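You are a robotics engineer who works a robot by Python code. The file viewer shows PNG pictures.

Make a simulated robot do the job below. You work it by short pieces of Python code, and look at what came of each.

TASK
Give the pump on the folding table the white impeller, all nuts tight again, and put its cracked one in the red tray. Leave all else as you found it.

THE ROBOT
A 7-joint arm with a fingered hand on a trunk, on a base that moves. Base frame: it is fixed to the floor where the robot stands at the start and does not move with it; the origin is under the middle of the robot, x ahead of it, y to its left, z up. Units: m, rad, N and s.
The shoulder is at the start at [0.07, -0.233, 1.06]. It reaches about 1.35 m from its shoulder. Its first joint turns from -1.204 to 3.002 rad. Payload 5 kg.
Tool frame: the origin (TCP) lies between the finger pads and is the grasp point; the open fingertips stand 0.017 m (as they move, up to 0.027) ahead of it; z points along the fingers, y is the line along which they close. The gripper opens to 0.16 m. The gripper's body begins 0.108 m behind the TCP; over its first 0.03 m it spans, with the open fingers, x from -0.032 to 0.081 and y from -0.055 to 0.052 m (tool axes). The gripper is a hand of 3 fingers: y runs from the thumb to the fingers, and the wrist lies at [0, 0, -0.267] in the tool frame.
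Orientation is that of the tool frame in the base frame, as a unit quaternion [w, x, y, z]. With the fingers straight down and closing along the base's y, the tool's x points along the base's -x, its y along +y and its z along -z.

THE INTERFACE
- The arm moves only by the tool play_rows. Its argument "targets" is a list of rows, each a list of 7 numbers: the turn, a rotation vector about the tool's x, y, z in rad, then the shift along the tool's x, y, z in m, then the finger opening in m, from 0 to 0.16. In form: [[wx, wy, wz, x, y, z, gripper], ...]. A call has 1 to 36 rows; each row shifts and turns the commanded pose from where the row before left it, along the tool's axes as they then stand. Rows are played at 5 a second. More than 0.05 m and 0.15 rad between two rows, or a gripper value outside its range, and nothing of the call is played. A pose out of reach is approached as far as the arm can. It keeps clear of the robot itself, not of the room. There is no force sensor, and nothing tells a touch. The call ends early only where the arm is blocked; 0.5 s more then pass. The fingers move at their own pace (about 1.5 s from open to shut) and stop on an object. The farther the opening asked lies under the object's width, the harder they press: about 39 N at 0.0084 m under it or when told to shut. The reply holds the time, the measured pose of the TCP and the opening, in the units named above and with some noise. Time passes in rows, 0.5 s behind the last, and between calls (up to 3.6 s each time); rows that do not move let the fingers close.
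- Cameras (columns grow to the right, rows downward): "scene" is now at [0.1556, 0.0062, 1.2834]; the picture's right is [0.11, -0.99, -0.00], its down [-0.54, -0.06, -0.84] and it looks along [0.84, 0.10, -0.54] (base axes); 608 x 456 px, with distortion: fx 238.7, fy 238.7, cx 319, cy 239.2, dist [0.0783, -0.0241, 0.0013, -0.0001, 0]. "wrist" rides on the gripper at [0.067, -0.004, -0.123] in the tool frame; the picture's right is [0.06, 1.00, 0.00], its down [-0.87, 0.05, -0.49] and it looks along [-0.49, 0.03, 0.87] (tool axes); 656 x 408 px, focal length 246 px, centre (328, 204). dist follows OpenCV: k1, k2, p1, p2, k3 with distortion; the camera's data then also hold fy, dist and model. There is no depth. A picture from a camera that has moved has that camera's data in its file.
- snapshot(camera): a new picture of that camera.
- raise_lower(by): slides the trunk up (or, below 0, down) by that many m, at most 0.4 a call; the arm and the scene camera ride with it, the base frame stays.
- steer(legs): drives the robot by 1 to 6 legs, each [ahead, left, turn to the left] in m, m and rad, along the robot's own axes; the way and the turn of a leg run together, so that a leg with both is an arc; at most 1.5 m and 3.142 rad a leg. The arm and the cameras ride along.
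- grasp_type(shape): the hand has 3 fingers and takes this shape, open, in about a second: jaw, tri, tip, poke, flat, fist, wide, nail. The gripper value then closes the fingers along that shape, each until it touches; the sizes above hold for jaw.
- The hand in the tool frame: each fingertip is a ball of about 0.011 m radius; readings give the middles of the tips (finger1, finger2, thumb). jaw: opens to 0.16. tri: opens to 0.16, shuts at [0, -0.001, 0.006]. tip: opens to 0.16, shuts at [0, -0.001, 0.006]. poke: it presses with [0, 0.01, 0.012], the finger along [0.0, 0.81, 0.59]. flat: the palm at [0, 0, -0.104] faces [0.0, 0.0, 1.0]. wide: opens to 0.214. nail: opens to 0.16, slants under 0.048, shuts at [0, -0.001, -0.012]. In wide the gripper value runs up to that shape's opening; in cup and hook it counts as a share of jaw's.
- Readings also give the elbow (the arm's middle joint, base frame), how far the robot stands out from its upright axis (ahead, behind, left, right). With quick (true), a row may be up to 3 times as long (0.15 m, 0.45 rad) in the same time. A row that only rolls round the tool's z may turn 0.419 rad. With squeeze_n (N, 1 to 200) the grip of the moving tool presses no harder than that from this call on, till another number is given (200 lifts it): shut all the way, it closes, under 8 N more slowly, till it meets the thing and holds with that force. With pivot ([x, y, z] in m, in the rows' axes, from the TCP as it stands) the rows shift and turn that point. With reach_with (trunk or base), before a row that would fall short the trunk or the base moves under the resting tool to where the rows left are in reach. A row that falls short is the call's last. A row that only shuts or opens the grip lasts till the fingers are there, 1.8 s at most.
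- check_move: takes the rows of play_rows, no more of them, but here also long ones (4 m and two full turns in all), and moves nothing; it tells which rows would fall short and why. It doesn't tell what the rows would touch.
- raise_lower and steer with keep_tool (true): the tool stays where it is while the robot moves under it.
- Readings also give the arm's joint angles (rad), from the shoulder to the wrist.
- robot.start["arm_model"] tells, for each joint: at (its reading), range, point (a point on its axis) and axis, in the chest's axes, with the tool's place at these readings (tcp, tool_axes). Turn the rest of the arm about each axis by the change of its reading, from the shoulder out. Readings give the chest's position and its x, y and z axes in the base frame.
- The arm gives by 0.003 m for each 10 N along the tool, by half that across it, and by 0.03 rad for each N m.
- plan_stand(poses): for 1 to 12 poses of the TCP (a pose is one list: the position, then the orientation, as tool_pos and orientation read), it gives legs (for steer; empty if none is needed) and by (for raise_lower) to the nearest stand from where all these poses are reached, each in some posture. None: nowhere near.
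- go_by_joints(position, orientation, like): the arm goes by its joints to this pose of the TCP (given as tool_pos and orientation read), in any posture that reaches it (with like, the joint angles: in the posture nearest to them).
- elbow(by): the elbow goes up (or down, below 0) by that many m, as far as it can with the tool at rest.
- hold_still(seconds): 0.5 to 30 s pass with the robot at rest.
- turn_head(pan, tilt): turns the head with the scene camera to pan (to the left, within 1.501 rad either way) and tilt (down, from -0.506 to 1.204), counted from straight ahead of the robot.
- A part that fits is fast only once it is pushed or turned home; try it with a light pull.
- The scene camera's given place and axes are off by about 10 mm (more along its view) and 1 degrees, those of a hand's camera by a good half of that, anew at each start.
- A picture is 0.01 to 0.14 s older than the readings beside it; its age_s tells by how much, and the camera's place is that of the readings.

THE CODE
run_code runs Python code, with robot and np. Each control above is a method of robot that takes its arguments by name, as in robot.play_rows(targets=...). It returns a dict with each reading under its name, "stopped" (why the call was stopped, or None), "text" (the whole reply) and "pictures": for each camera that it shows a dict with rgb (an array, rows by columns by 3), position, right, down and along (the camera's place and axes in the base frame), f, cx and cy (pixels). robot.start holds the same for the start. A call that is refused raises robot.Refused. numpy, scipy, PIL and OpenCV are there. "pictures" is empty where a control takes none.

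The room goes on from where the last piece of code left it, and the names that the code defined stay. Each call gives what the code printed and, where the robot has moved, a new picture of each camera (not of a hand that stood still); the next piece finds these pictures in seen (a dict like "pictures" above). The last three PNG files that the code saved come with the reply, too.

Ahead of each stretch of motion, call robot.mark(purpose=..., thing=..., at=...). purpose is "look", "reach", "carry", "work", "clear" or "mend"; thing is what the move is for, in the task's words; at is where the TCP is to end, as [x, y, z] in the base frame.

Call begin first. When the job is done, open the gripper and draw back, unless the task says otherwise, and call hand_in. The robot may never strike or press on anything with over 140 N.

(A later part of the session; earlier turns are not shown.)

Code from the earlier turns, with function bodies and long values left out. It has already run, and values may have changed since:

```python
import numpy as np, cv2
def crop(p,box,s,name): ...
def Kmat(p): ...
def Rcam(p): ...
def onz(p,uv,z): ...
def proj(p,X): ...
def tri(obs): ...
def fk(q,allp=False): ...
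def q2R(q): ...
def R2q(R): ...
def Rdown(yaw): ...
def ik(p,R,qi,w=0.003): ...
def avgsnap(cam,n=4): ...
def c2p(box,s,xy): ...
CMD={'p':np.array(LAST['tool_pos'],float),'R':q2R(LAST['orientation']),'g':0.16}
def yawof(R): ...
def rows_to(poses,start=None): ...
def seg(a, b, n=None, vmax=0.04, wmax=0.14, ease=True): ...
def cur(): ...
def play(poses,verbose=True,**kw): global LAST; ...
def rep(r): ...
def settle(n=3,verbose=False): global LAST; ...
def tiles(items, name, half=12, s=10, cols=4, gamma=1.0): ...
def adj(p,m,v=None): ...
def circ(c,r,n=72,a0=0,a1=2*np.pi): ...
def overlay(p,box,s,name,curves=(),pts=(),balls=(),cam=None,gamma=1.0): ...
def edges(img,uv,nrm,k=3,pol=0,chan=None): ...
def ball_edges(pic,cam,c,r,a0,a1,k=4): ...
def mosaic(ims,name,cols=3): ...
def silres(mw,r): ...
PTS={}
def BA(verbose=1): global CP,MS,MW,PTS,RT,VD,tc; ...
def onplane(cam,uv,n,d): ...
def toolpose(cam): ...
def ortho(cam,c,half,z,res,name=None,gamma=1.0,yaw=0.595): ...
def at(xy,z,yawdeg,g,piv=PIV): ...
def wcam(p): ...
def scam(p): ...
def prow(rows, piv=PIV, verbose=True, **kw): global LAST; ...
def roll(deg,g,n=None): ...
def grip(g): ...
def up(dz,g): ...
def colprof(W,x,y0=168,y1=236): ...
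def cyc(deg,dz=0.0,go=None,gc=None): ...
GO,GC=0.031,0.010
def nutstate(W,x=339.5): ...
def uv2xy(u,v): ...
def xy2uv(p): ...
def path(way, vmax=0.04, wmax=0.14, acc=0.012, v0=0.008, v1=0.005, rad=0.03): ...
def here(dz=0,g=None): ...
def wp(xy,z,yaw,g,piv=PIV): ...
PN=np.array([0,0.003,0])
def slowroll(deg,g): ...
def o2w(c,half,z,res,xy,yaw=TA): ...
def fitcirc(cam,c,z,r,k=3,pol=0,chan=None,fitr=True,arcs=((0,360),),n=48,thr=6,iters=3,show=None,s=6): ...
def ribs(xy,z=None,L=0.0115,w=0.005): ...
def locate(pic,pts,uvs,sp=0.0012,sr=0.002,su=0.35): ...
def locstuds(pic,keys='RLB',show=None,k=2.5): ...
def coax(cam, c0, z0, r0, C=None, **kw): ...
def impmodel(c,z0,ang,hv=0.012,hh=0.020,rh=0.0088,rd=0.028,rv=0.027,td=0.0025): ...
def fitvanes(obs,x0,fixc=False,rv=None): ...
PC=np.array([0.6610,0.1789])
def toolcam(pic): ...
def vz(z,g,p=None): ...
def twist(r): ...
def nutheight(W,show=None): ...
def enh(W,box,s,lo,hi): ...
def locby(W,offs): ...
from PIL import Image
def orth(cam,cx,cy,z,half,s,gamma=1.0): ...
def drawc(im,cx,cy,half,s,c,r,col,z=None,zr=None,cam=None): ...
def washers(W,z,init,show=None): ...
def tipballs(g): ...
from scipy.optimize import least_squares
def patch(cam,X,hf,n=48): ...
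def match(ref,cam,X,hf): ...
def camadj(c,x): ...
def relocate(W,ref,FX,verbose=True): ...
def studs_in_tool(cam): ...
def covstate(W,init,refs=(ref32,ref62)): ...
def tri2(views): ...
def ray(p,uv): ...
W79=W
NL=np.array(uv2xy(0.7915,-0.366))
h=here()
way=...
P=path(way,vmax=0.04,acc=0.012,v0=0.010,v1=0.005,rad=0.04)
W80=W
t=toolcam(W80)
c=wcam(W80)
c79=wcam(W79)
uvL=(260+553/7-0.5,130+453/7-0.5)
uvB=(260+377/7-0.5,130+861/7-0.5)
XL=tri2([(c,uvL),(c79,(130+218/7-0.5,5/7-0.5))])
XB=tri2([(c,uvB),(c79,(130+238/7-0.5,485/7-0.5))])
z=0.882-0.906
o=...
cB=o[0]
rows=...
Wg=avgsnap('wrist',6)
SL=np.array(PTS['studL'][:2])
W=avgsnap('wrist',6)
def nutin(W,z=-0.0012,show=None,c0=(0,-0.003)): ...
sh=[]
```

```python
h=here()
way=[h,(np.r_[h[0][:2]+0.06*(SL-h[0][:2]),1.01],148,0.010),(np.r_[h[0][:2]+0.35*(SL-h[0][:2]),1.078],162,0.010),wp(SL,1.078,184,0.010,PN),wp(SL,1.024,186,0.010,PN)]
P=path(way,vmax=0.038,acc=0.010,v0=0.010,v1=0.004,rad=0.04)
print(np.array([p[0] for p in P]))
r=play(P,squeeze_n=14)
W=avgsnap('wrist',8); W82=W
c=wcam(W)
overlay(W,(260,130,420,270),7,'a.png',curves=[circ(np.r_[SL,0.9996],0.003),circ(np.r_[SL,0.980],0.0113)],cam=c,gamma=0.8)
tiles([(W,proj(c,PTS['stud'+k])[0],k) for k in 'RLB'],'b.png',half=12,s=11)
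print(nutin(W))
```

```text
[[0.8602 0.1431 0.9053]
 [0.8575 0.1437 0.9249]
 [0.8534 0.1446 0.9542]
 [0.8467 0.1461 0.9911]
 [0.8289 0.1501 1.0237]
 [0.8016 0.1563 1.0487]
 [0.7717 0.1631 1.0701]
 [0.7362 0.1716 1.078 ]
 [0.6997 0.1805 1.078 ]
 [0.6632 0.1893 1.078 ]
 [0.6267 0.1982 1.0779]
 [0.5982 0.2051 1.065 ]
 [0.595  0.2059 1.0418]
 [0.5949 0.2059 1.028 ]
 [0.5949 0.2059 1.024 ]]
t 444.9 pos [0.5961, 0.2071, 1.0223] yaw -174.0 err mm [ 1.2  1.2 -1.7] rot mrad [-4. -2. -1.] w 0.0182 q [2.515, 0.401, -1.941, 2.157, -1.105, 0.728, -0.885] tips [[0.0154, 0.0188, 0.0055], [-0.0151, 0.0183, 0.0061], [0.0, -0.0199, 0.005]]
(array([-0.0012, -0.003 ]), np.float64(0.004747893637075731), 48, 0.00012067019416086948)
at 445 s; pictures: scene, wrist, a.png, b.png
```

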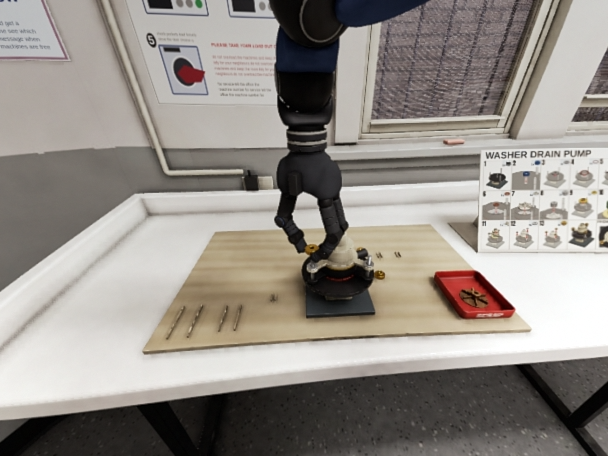

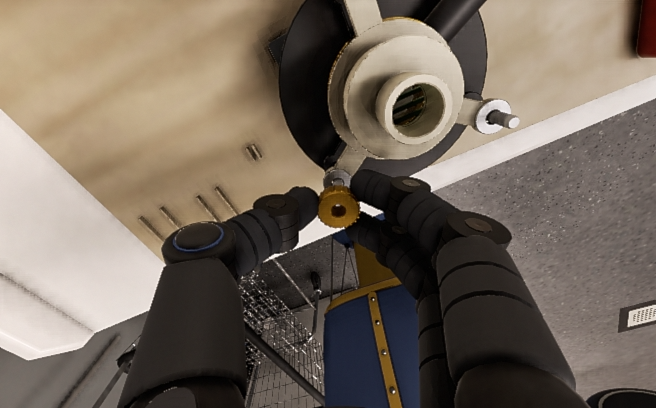

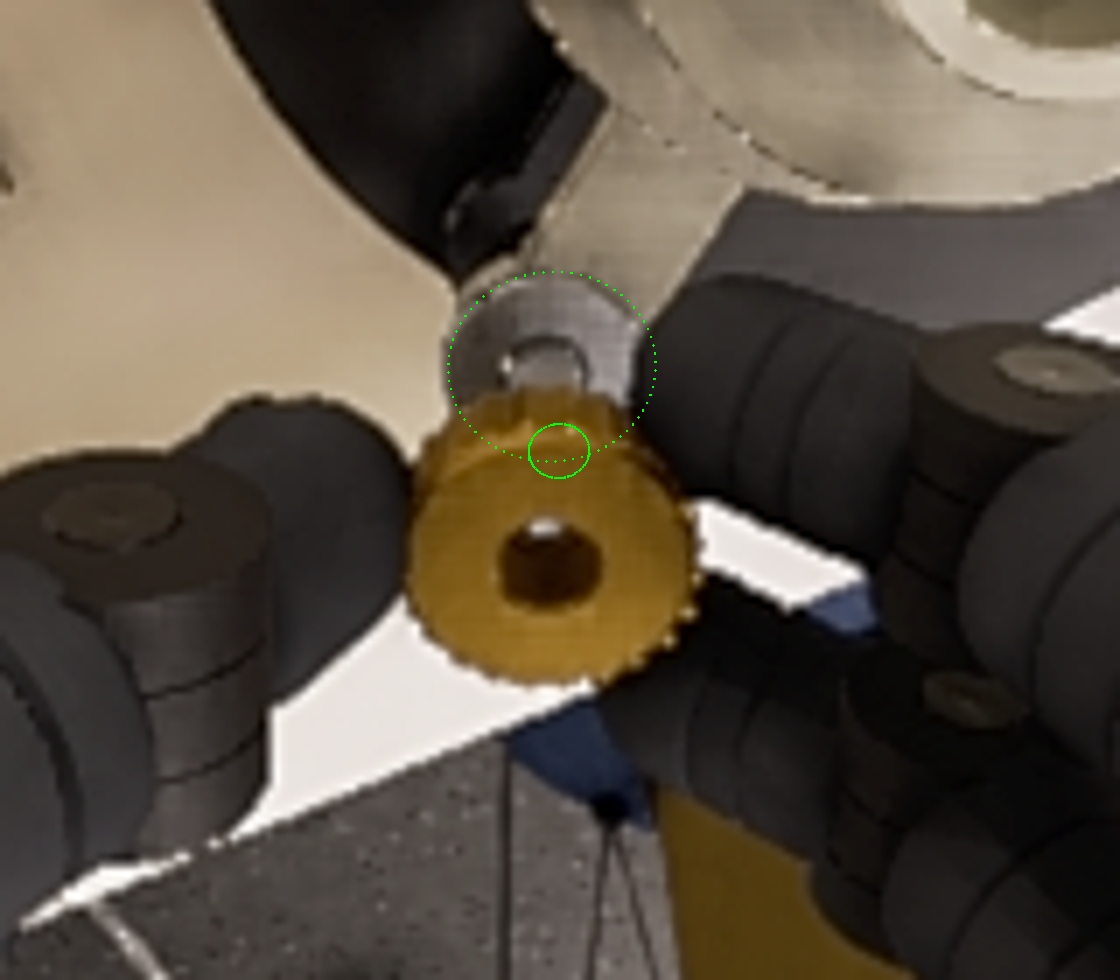

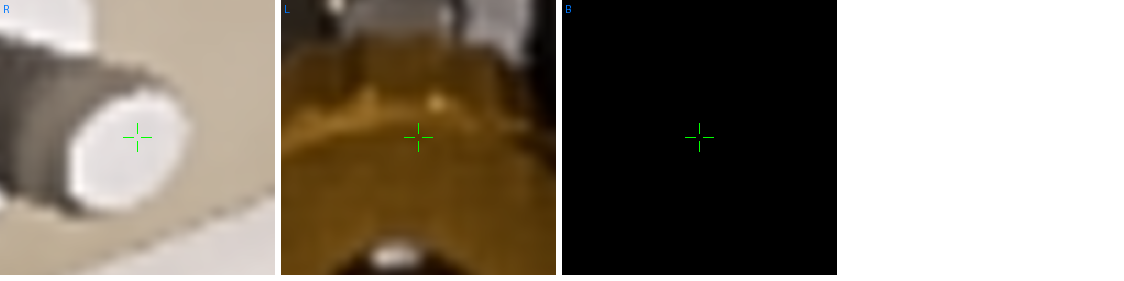

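```python
def locpts(W,items):
    c=wcam(W); X=np.array([i[0] for i in items],float); U=np.array([proj(c,i[0])[0]+np.array(i[1]) for i in items])
    s=least_squares(lambda x:np.r_[((proj(camadj(c,x),X)-U)/0.3).ravel(),x[:3]/0.0012,x[3:]/0.002],np.zeros(6),x_scale=1e-3)
    cam=camadj(c,s.x); pt,Rt=toolpose(cam)[:2]
    print('adj',np.round(s.x*1000,1),'res',np.round(proj(cam,X)-U,1).tolist(),'tcp',pt)
    return cam,pt,Rt
cam,pt,Rt=locpts(W82,[(PTS['studR'],(-0.9,1.2)),(np.r_[SL,0.980],(-0.85,1.3))])
print('stud tip in tool',Rt.T@(np.r_[SL,0.9996]-pt))
t=toolcam(W82); sh=[]
print(fitcirc(t,(-0.001,-0.003),-0.002,0.014,k=2,arcs=((80,200),(255,290)),show=sh))
print(fitcirc(t,(-0.001,-0.003),-0.0012,0.0046,k=2,show=sh))
print(fitcirc(t,(-0.001,-0.003),-0.0095,0.014,k=2,fitr=False,arcs=((-25,50),),show=sh))
print(fitcirc(cam,SL,0.980,0.0048,k=1.5,fitr=False,arcs=((-80,90),),show=sh))
print(fitcirc(cam,PC,1.030,0.012,k=3,show=sh))
mosaic(sh,'a.png',cols=3)
```

```text
adj [ 0.7 -0.5 -0.6 -0.3 -0.7 -0.5] res [[0.0, 0.1], [0.0, -0.1]] tcp [0.5952 0.207  1.0204]
stud tip in tool [-0.0005  0.0038  0.0208]
(array([-0.0018, -0.0034]), np.float64(0.01312417362105985), 20, 0.00037161778926313865)
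(array([-0.0013, -0.0031]), np.float64(0.0047163888702351445), 48, 0.00012867106631370487)
(array([-0.0011, -0.0025]), 0.014, 10, 0.00020771237507024275)
(array([0.5957, 0.203 ]), 0.0048, 22, 0.0001414878288362167)
(array([0.6599, 0.1788]), np.float64(0.011871558515971204), 48, 6.345911321060504e-05)
at 445 s; pictures: a.png
```

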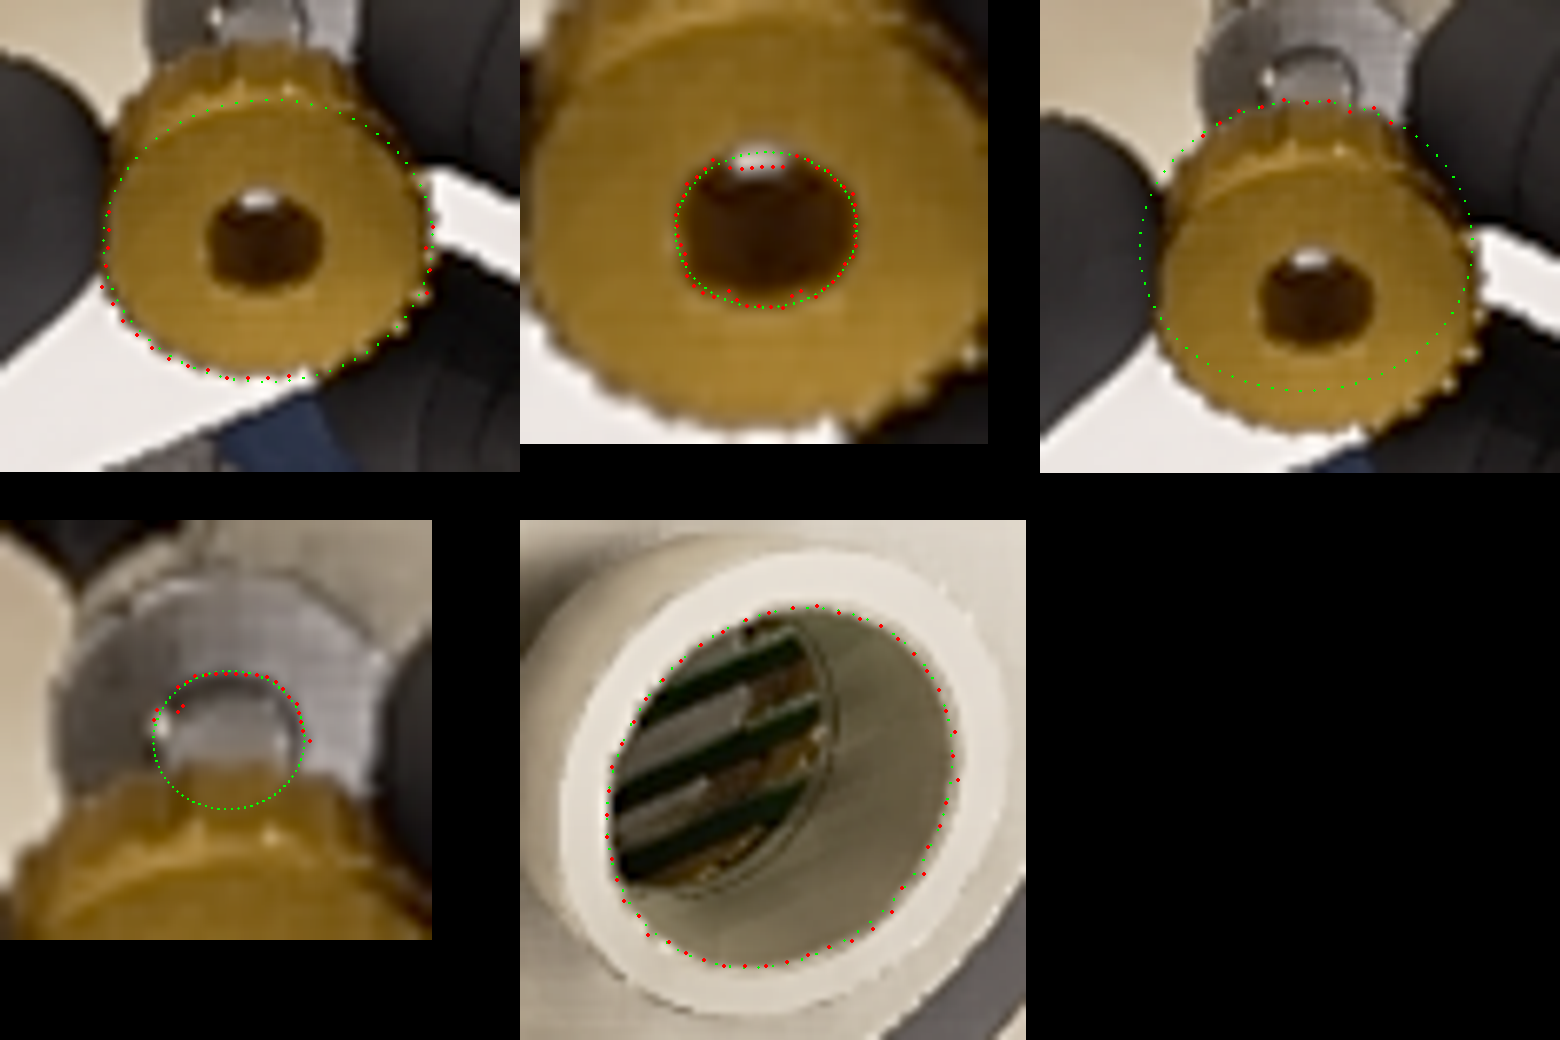

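```python
rows=[[0,0,0,0,0.0008,0.002,0.010],[0,0,0,0,0,0.002,0.010],[0,0,0,0,0,0.002,0.010],[0,0,0,0,0,0.002,0.010],[0,0,0,0,0,0.002,0.010]]
r=prow(rows,piv=PN,squeeze_n=14)
W=avgsnap('wrist',8); W83=W
c=wcam(W)
overlay(W,(290,160,390,250),11,'a.png',curves=[circ(np.r_[SL,0.9996],0.003),circ(np.r_[SL,0.980],0.0113)],cam=c,gamma=0.8)
print(nutin(W))
```

```text
t 446.2 pos [0.5952, 0.2056, 1.0129] yaw -174.2 err mm [ 0.2  0.5 -1.1] rot mrad [-4. -2. -3.] w 0.0182 q [2.51, 0.401, -1.95, 2.169, -1.089, 0.712, -0.873] tips [[0.0154, 0.0188, 0.0055], [-0.0151, 0.0183, 0.0061], [0.0, -0.0199, 0.005]]
(array([-0.0014, -0.003 ]), np.float64(0.004802410683920354), 48, 0.00010240595978178819)
at 446 s; pictures: scene, wrist, a.png
```

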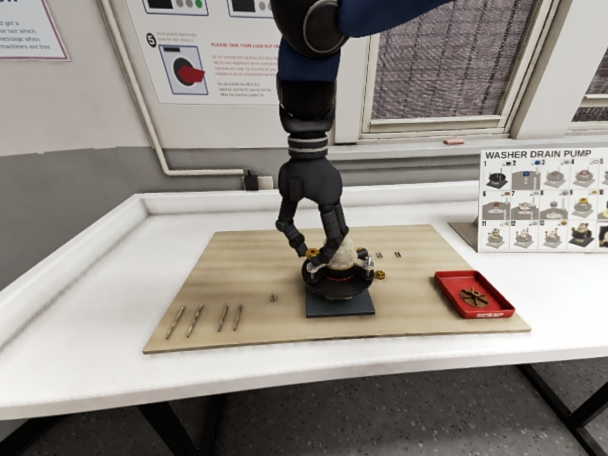

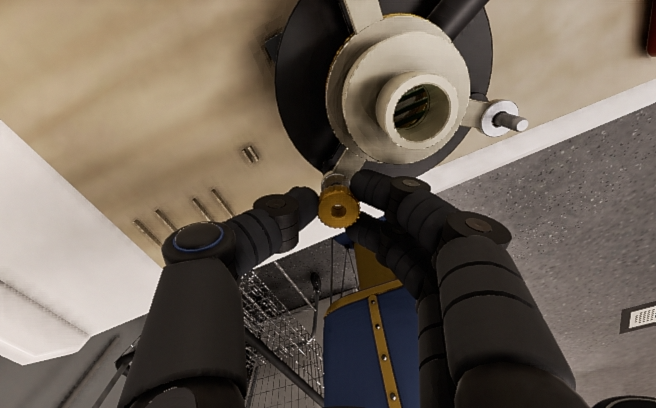

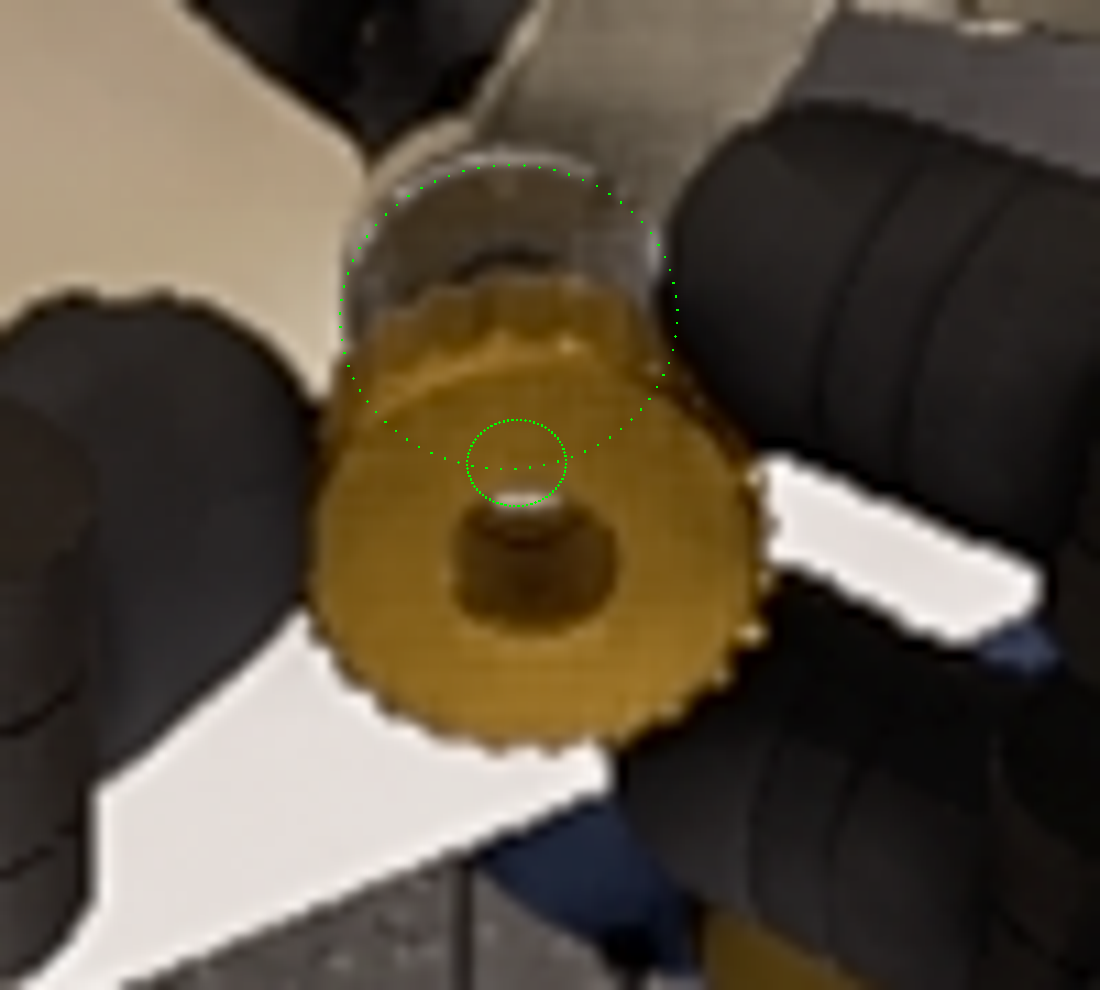

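```python
rows=[[0,0,0,0,0,d,0.010] for d in (0.002,0.003,0.003,0.003,0.002,0.002)]
r=prow(rows,piv=PN,squeeze_n=14)
W=avgsnap('wrist',8); W84=W
c=wcam(W)
overlay(W,(290,160,390,250),11,'a.png',curves=[circ(np.r_[SL,0.9996],0.003),circ(np.r_[SL,0.980],0.0113)],cam=c,gamma=0.8)
print(nutin(W),toolpose(c)[0],CMD['p'])
tiles([(W,proj(c,PTS['stud'+k])[0],k) for k in 'R'],'b.png',half=12,s=11)
```

```text
t 447.7 pos [0.5947, 0.206, 0.9989] yaw -174.0 err mm [-0.3  0.9 -0.1] rot mrad [-2. -2. -1.] w 0.0182 q [2.489, 0.401, -1.953, 2.183, -1.082, 0.684, -0.862] tips [[0.0148, 0.0177, 0.0047], [-0.0151, 0.0183, 0.0061], [0.0, -0.0199, 0.005]]
(array([-0.0012, -0.0032]), np.float64(0.004438133753787138), 48, 0.00020941784113640005) [0.5953 0.2057 0.9976] [0.595  0.2051 0.999 ]
at 448 s; pictures: scene, wrist, a.png, b.png
```

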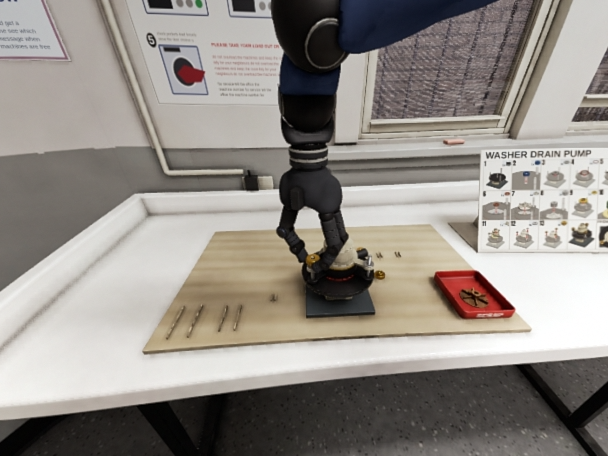

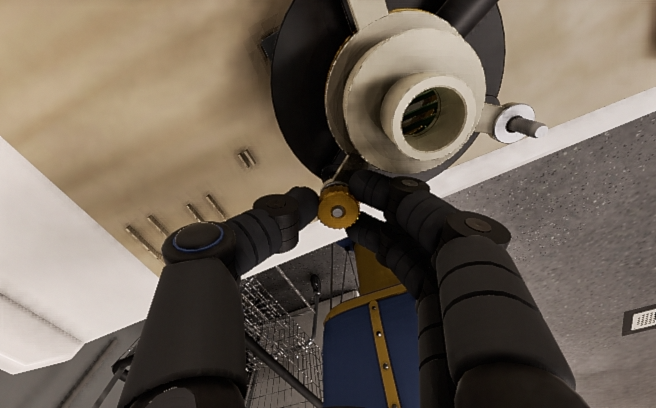

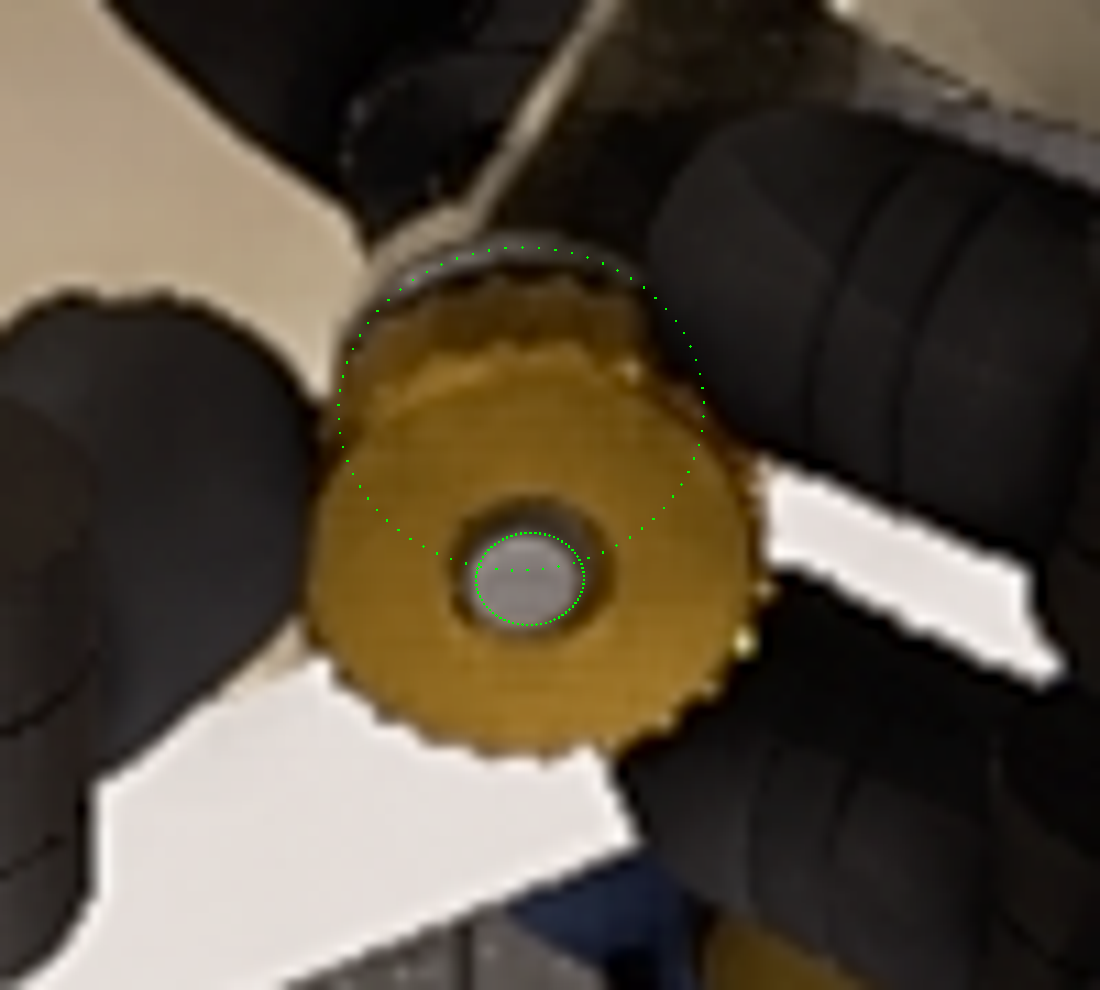

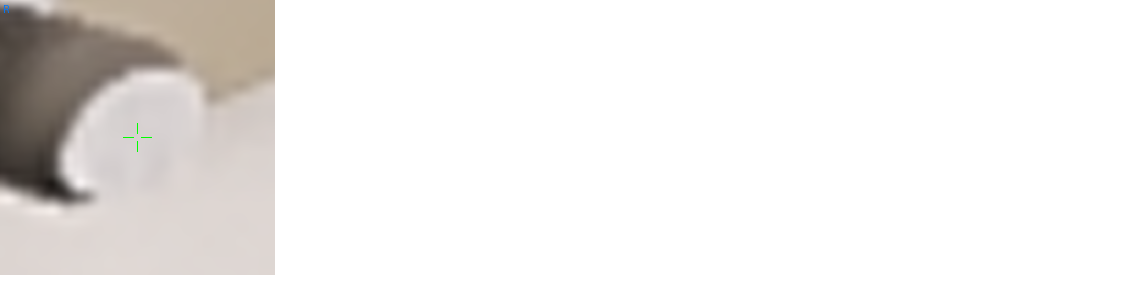

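```python
print(GO,GC,np.round(cyc(-70),4))
robot.mark(purpose='work',thing='brass cover nut',at=[float(SL[0]),float(SL[1]),0.996])
rows=[[0,0,0,0,0,0.0015,GC]]+roll(-70,GC)+cyc(-70)+cyc(-70)+cyc(-70)
print(len(rows))
r=prow(rows,piv=PN,squeeze_n=20)
print(twist(r))
W=avgsnap('wrist',8); W85=W
c=wcam(W)
overlay(W,(290,160,390,250),11,'a.png',curves=[circ(np.r_[SL,0.9996],0.003)],cam=c,gamma=0.8)
print(toolpose(c)[0],CMD['p'])
```

```text
0.031 0.01 [[ 0.      0.      0.      0.      0.      0.      0.031 ]
 [ 0.      0.     -0.4072  0.      0.      0.      0.031 ]
 [ 0.      0.     -0.4072  0.      0.      0.      0.031 ]
 [ 0.      0.     -0.4072  0.      0.      0.      0.031 ]
 [ 0.      0.      0.      0.      0.     -0.      0.031 ]
 [ 0.      0.      0.      0.      0.      0.      0.01  ]
 [ 0.      0.      0.4072  0.      0.      0.      0.01  ]
 [ 0.      0.      0.4072  0.      0.      0.      0.01  ]
 [ 0.      0.      0.4072  0.      0.      0.      0.01  ]]
31
t 458.9 pos [0.598, 0.2037, 0.9963] yaw 115.6 err mm [-0.   0.3 -1.2] rot mrad [ 1.  2. -7.] w 0.0162 q [2.424, 0.428, -1.88, 2.183, -1.162, 0.663, 0.351] tips [[0.0152, 0.0183, 0.0063], [-0.0154, 0.0191, 0.0067], [0.0007, -0.0194, 0.0041]]
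(np.float64(-7.4), np.float64(-5.8))
[0.5974 0.2047 0.9944] [0.598  0.2034 0.9975]
at 459 s; pictures: scene, wrist, a.png
```

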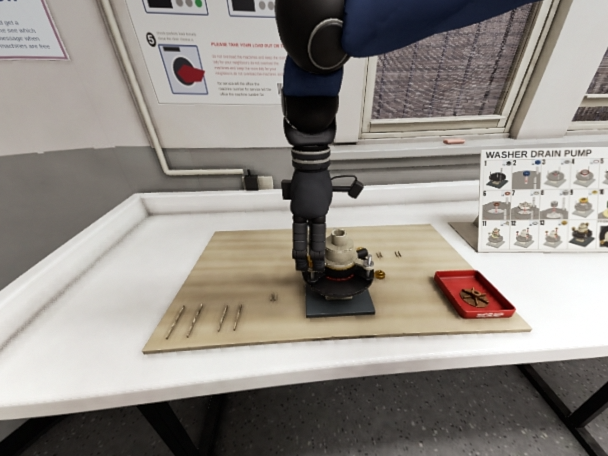

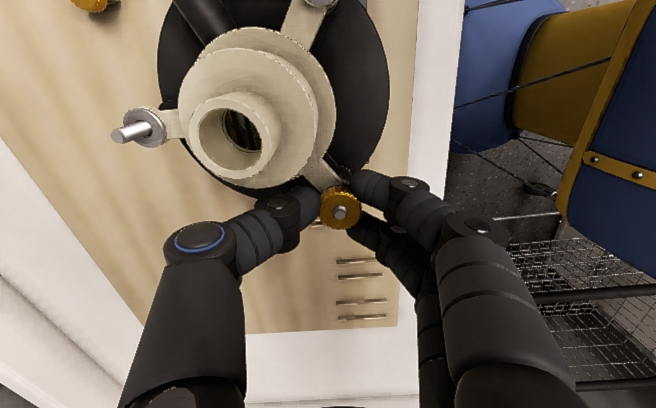

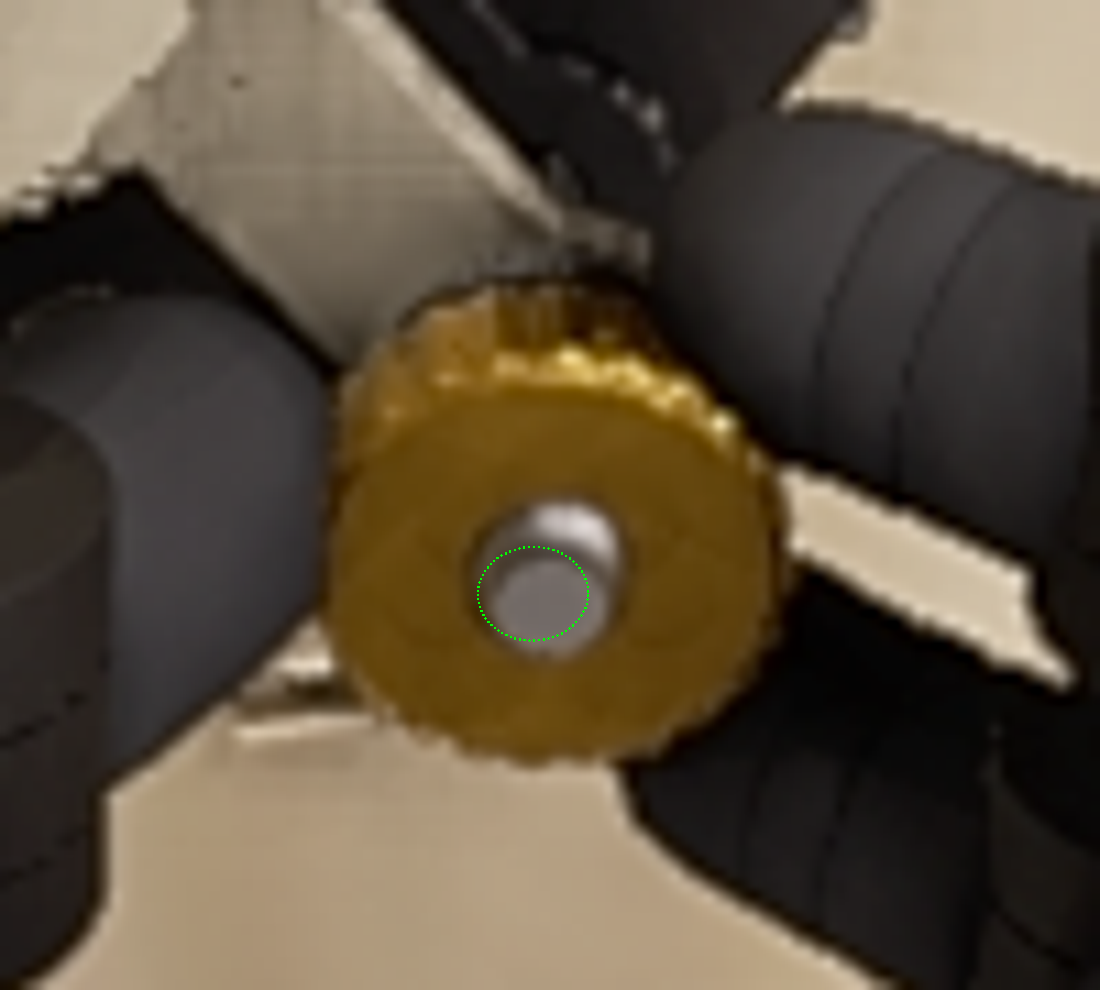

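```python
r=prow(cyc(-70)*4,piv=PN,squeeze_n=20); print(twist(r))
r=prow(cyc(-70)*4,piv=PN,squeeze_n=20); print(twist(r))
W=avgsnap('wrist',8); W86=W
c=wcam(W)
overlay(W,(290,160,390,250),11,'a.png',curves=[circ(np.r_[SL,0.9996],0.003)],cam=c,gamma=0.8)
print(toolpose(c)[0],CMD['p'])
```

```text
t 473.4 pos [0.5978, 0.204, 0.9969] yaw 115.6 err mm [-0.2  0.6 -0.6] rot mrad [-1. -2. -7.] w 0.0155 q [2.424, 0.428, -1.878, 2.183, -1.166, 0.663, 0.351] tips [[0.015, 0.0169, 0.0061], [-0.0154, 0.0191, 0.0067], [0.0004, -0.0198, 0.0043]]
(np.float64(-7.4), np.float64(-7.7))
t 488.7 pos [0.5977, 0.2031, 0.9958] yaw 115.5 err mm [-0.3 -0.3 -1.7] rot mrad [-3. -1. -9.] w 0.019 q [2.428, 0.426, -1.881, 2.183, -1.164, 0.665, 0.356] tips [[0.0152, 0.0155, 0.0045], [-0.0148, 0.0194, 0.0058], [0.0004, -0.0199, 0.0038]]
(np.float64(-9.1), np.float64(-10.2))
[0.5978 0.2028 0.9966] [0.598  0.2034 0.9975]
at 489 s; pictures: scene, wrist, a.png
```

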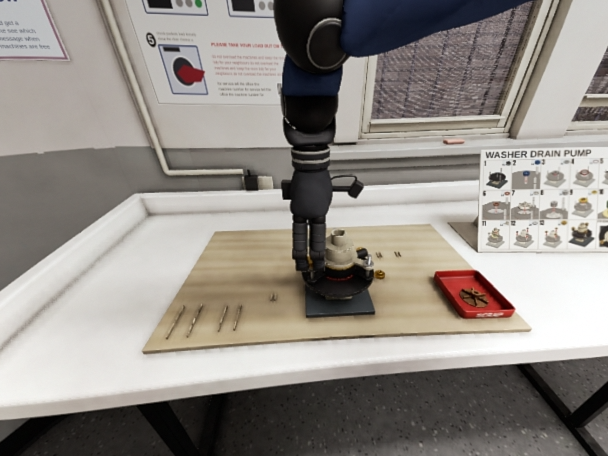

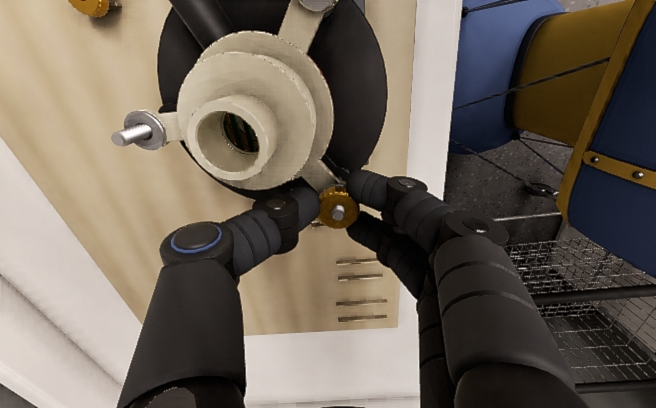

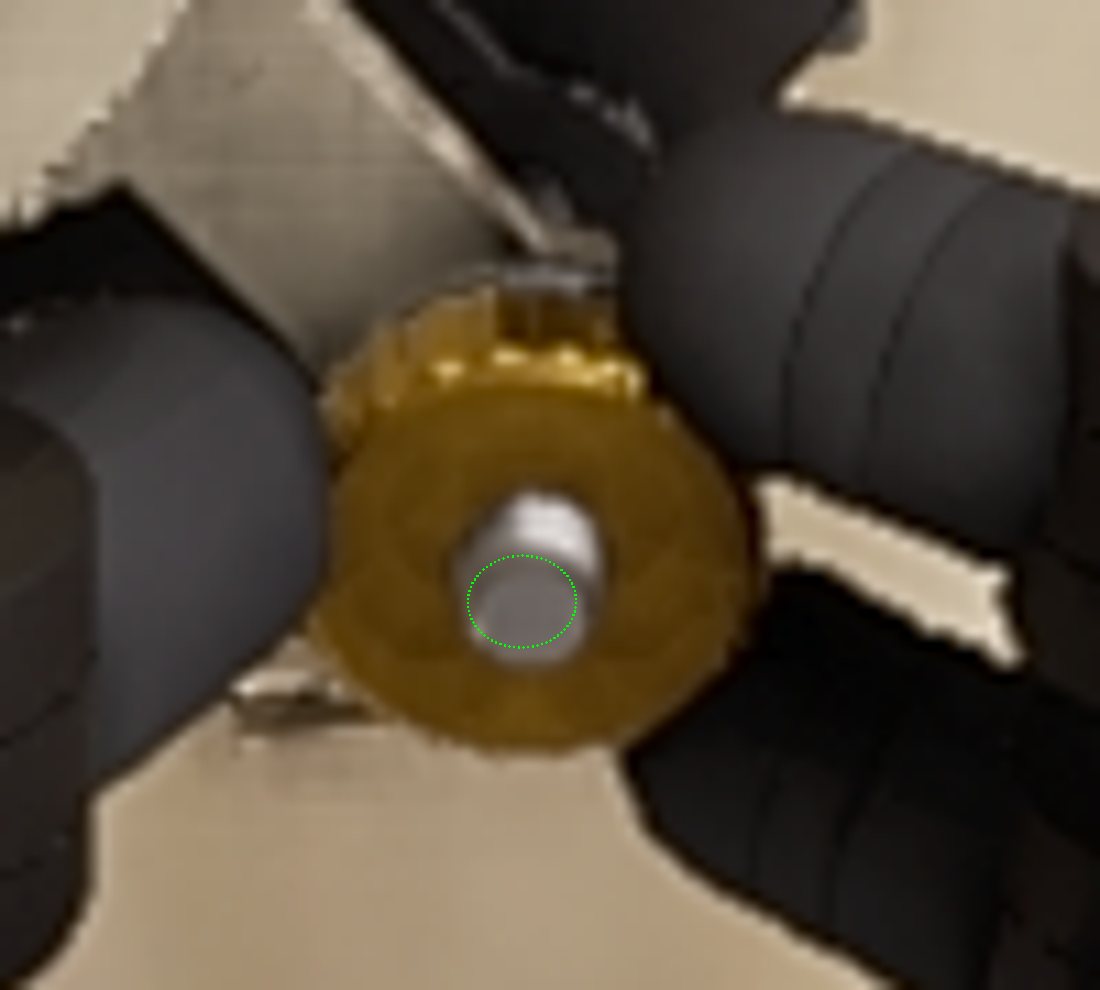

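```python
print(np.round(cyc(-70,-0.0015)[4],4))
r=prow(cyc(-70,-0.0015),piv=PN,squeeze_n=22); print(twist(r))
W=avgsnap('wrist',6); W87=W
crop(W,(290,160,390,250),8,'a.png')
```

```text
[0.     0.     0.     0.     0.     0.0015 0.031 ]
t 492.8 pos [0.5982, 0.2039, 0.995] yaw 115.8 err mm [ 0.2  0.5 -1. ] rot mrad [ 3.  1. -3.] w 0.0158 q [2.424, 0.428, -1.885, 2.185, -1.159, 0.66, 0.349] tips [[0.0154, 0.0192, 0.0064], [-0.0146, 0.0208, 0.0057], [-0.0003, -0.0193, 0.0046]]
(np.float64(-2.9), np.float64(-4.1))
at 493 s; pictures: scene, wrist, a.png
```

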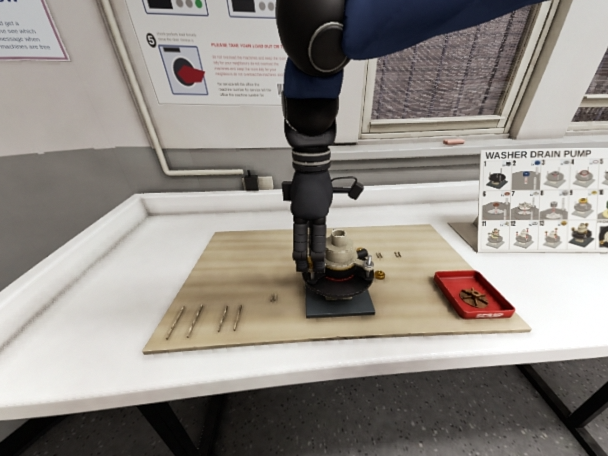

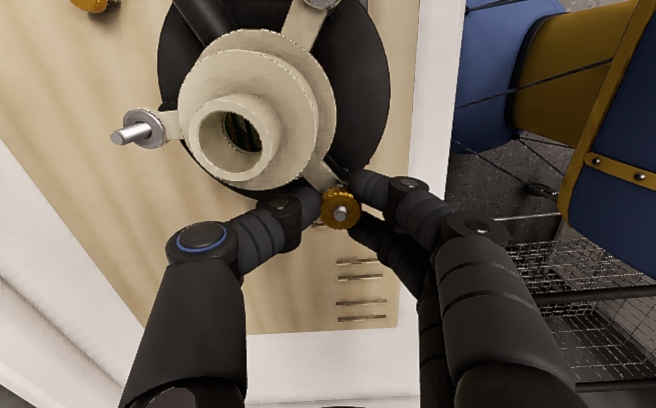

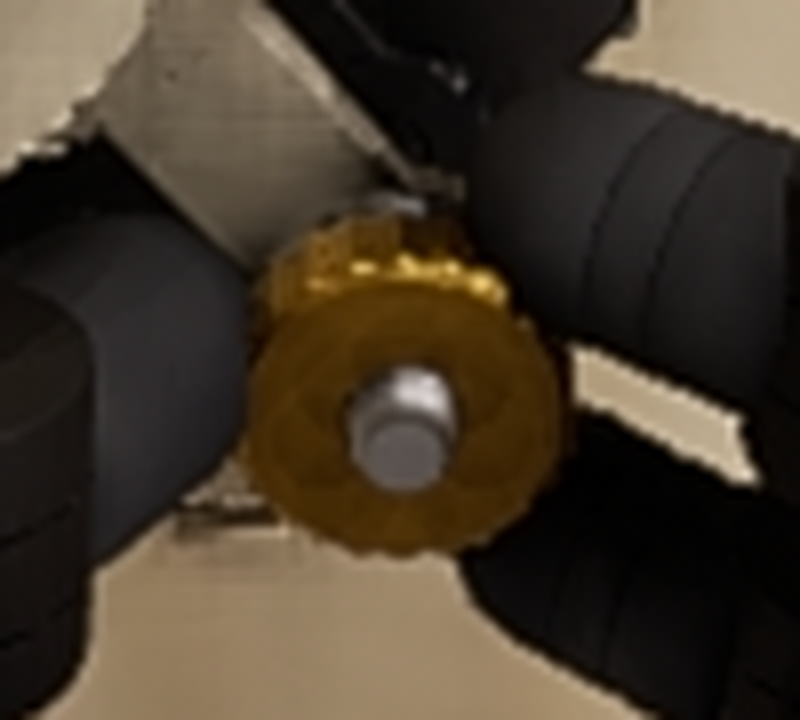

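```python
r=prow(cyc(-70),piv=PN,squeeze_n=25); print(twist(r))
W=avgsnap('wrist',6); W88=W
crop(W,(290,160,390,250),8,'a.png')
```

```text
t 497.0 pos [0.5977, 0.2042, 0.9946] yaw 115.6 err mm [-0.3  0.8 -1.4] rot mrad [ 4. -5. -7.] w 0.0158 q [2.426, 0.428, -1.881, 2.187, -1.161, 0.656, 0.354] tips [[0.0154, 0.0192, 0.0064], [-0.0154, 0.0184, 0.0062], [-0.0003, -0.0193, 0.0046]]
(np.float64(-7.4), np.float64(-4.9))
at 497 s; pictures: scene, wrist, a.png
```

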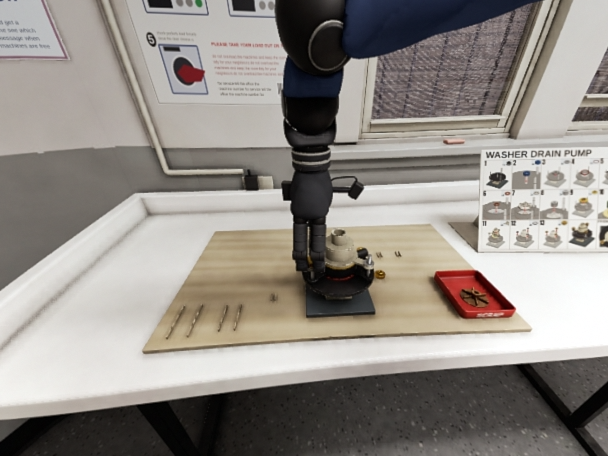

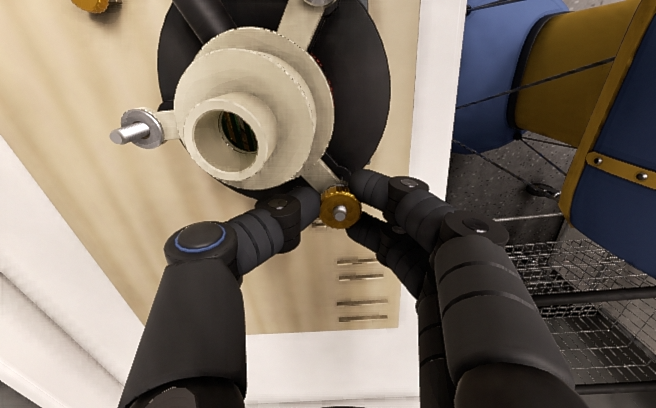

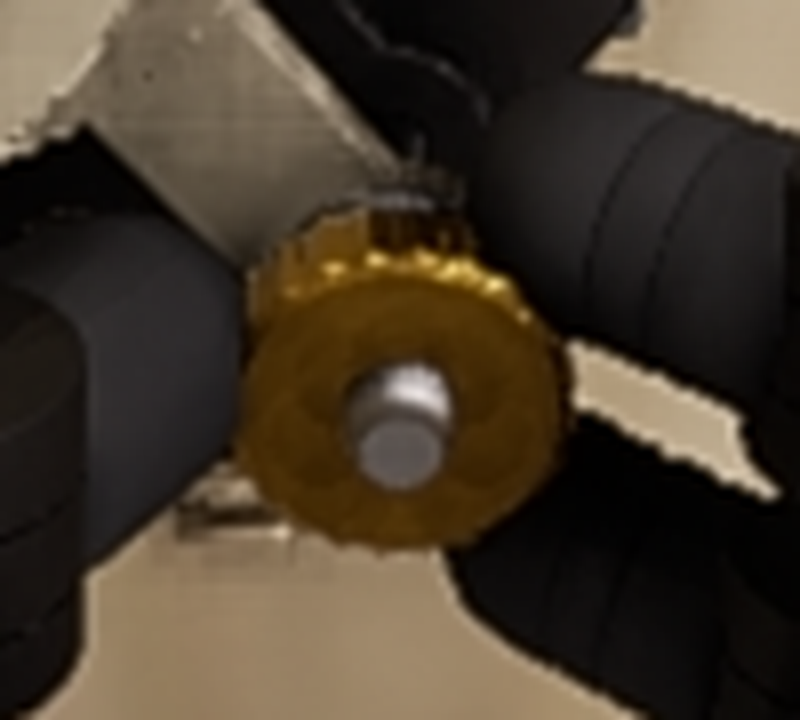

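```python
r=prow(cyc(-70),piv=PN,squeeze_n=25); print(twist(r))
W=avgsnap('wrist',6); W89=W
crop(W,(290,160,390,250),8,'a.png')
```

```text
t 501.1 pos [0.5979, 0.2035, 0.9952] yaw 115.7 err mm [-0.1  0.1 -0.8] rot mrad [ 2. -4. -5.] w 0.0174 q [2.423, 0.429, -1.876, 2.189, -1.166, 0.654, 0.353] tips [[0.0151, 0.0185, 0.0054], [-0.0146, 0.0195, 0.0065], [0.0001, -0.0195, 0.0042]]
(np.float64(-4.6), np.float64(-3.2))
at 501 s; pictures: scene, wrist, a.png
```

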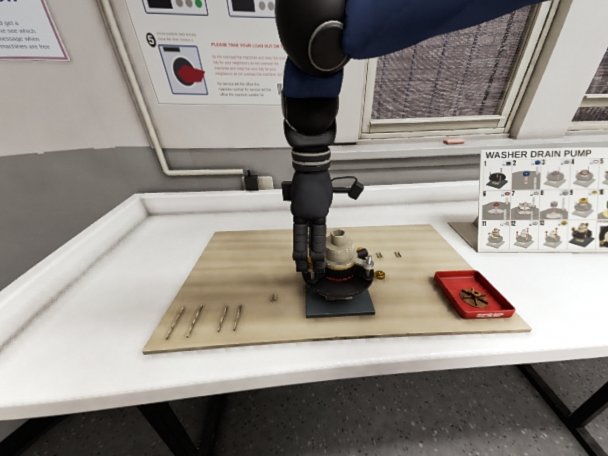

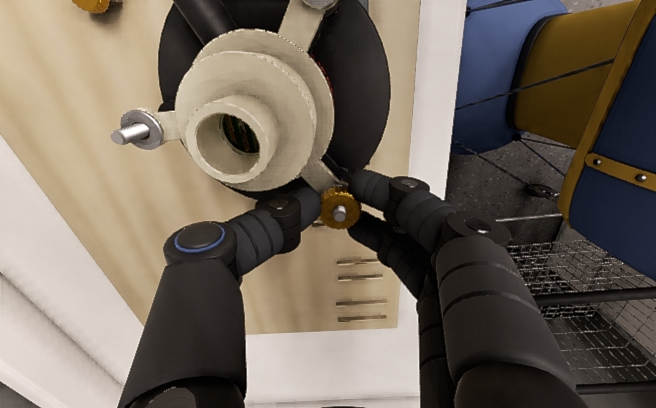

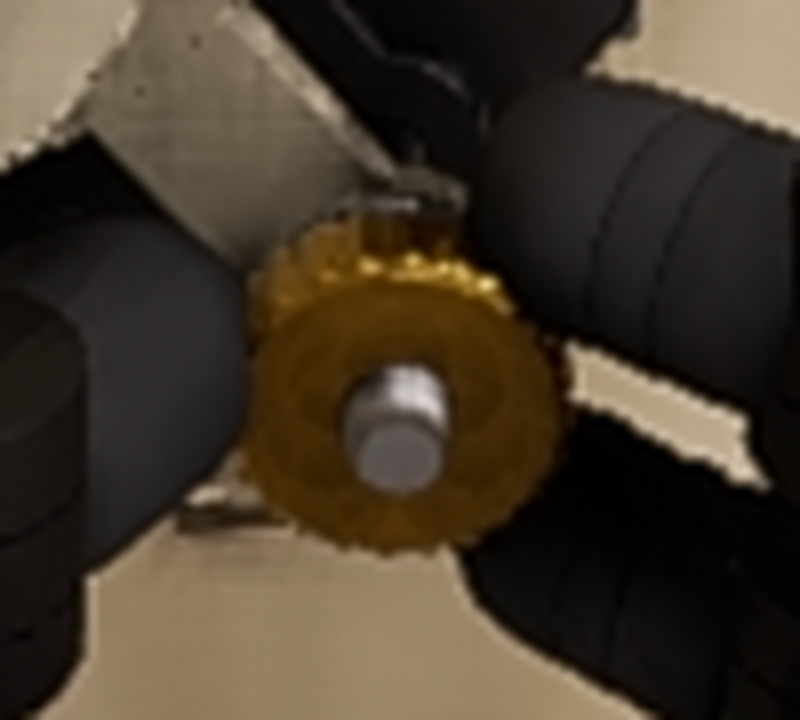

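```python
r=prow(cyc(-70),piv=PN,squeeze_n=25); print(twist(r))
W=avgsnap('wrist',6); W90=W
crop(W,(290,160,390,250),8,'a.png')
def protr(W,show=None,z=-0.001):
    t=toolcam(W)
    o=fitcirc(t,(-0.001,-0.0035),z,0.0137,k=2.5,fitr=False,arcs=((120,205),),show=show)
    s=fitcirc(t,o[0]+np.array([-0.0005,0]),z+0.006,0.0038,k=2,fitr=False,arcs=((110,250),),show=show)
    return np.round(o[0]*1000,2),np.round(s[0]*1000,2)
def colp(W,x0,x1,y0=180,y1=232):
    return np.asarray(W['rgb'],float)[y0:y1,x0:x1].mean(1)
ims=[]
for Wx in (W85,W86,W87,W88,W89,W90):
    im=Image.fromarray(np.asarray(Wx['rgb']).astype(np.uint8)[180:235,326:352]).resize((26*9,55*9),Image.BICUBIC); ims.append(im)
out=Image.new('RGB',(26*9*6,55*9))
for i,im in enumerate(ims): out.paste(im,(i*26*9,0))
out.save('b.png')
```

```text
t 504.9 pos [0.5958, 0.2031, 0.9933] yaw 115.7 err mm [-2.2 -0.3 -2.7] rot mrad [ 2. -4. -5.] w 0.0174 q [2.424, 0.426, -1.883, 2.187, -1.161, 0.654, 0.354] tips [[0.0142, 0.0169, 0.006], [-0.0148, 0.0189, 0.006], [0.0001, -0.0195, 0.0042]]
(np.float64(-4.6), np.float64(-6.0))
at 505 s; pictures: scene, wrist, a.png, b.png
```

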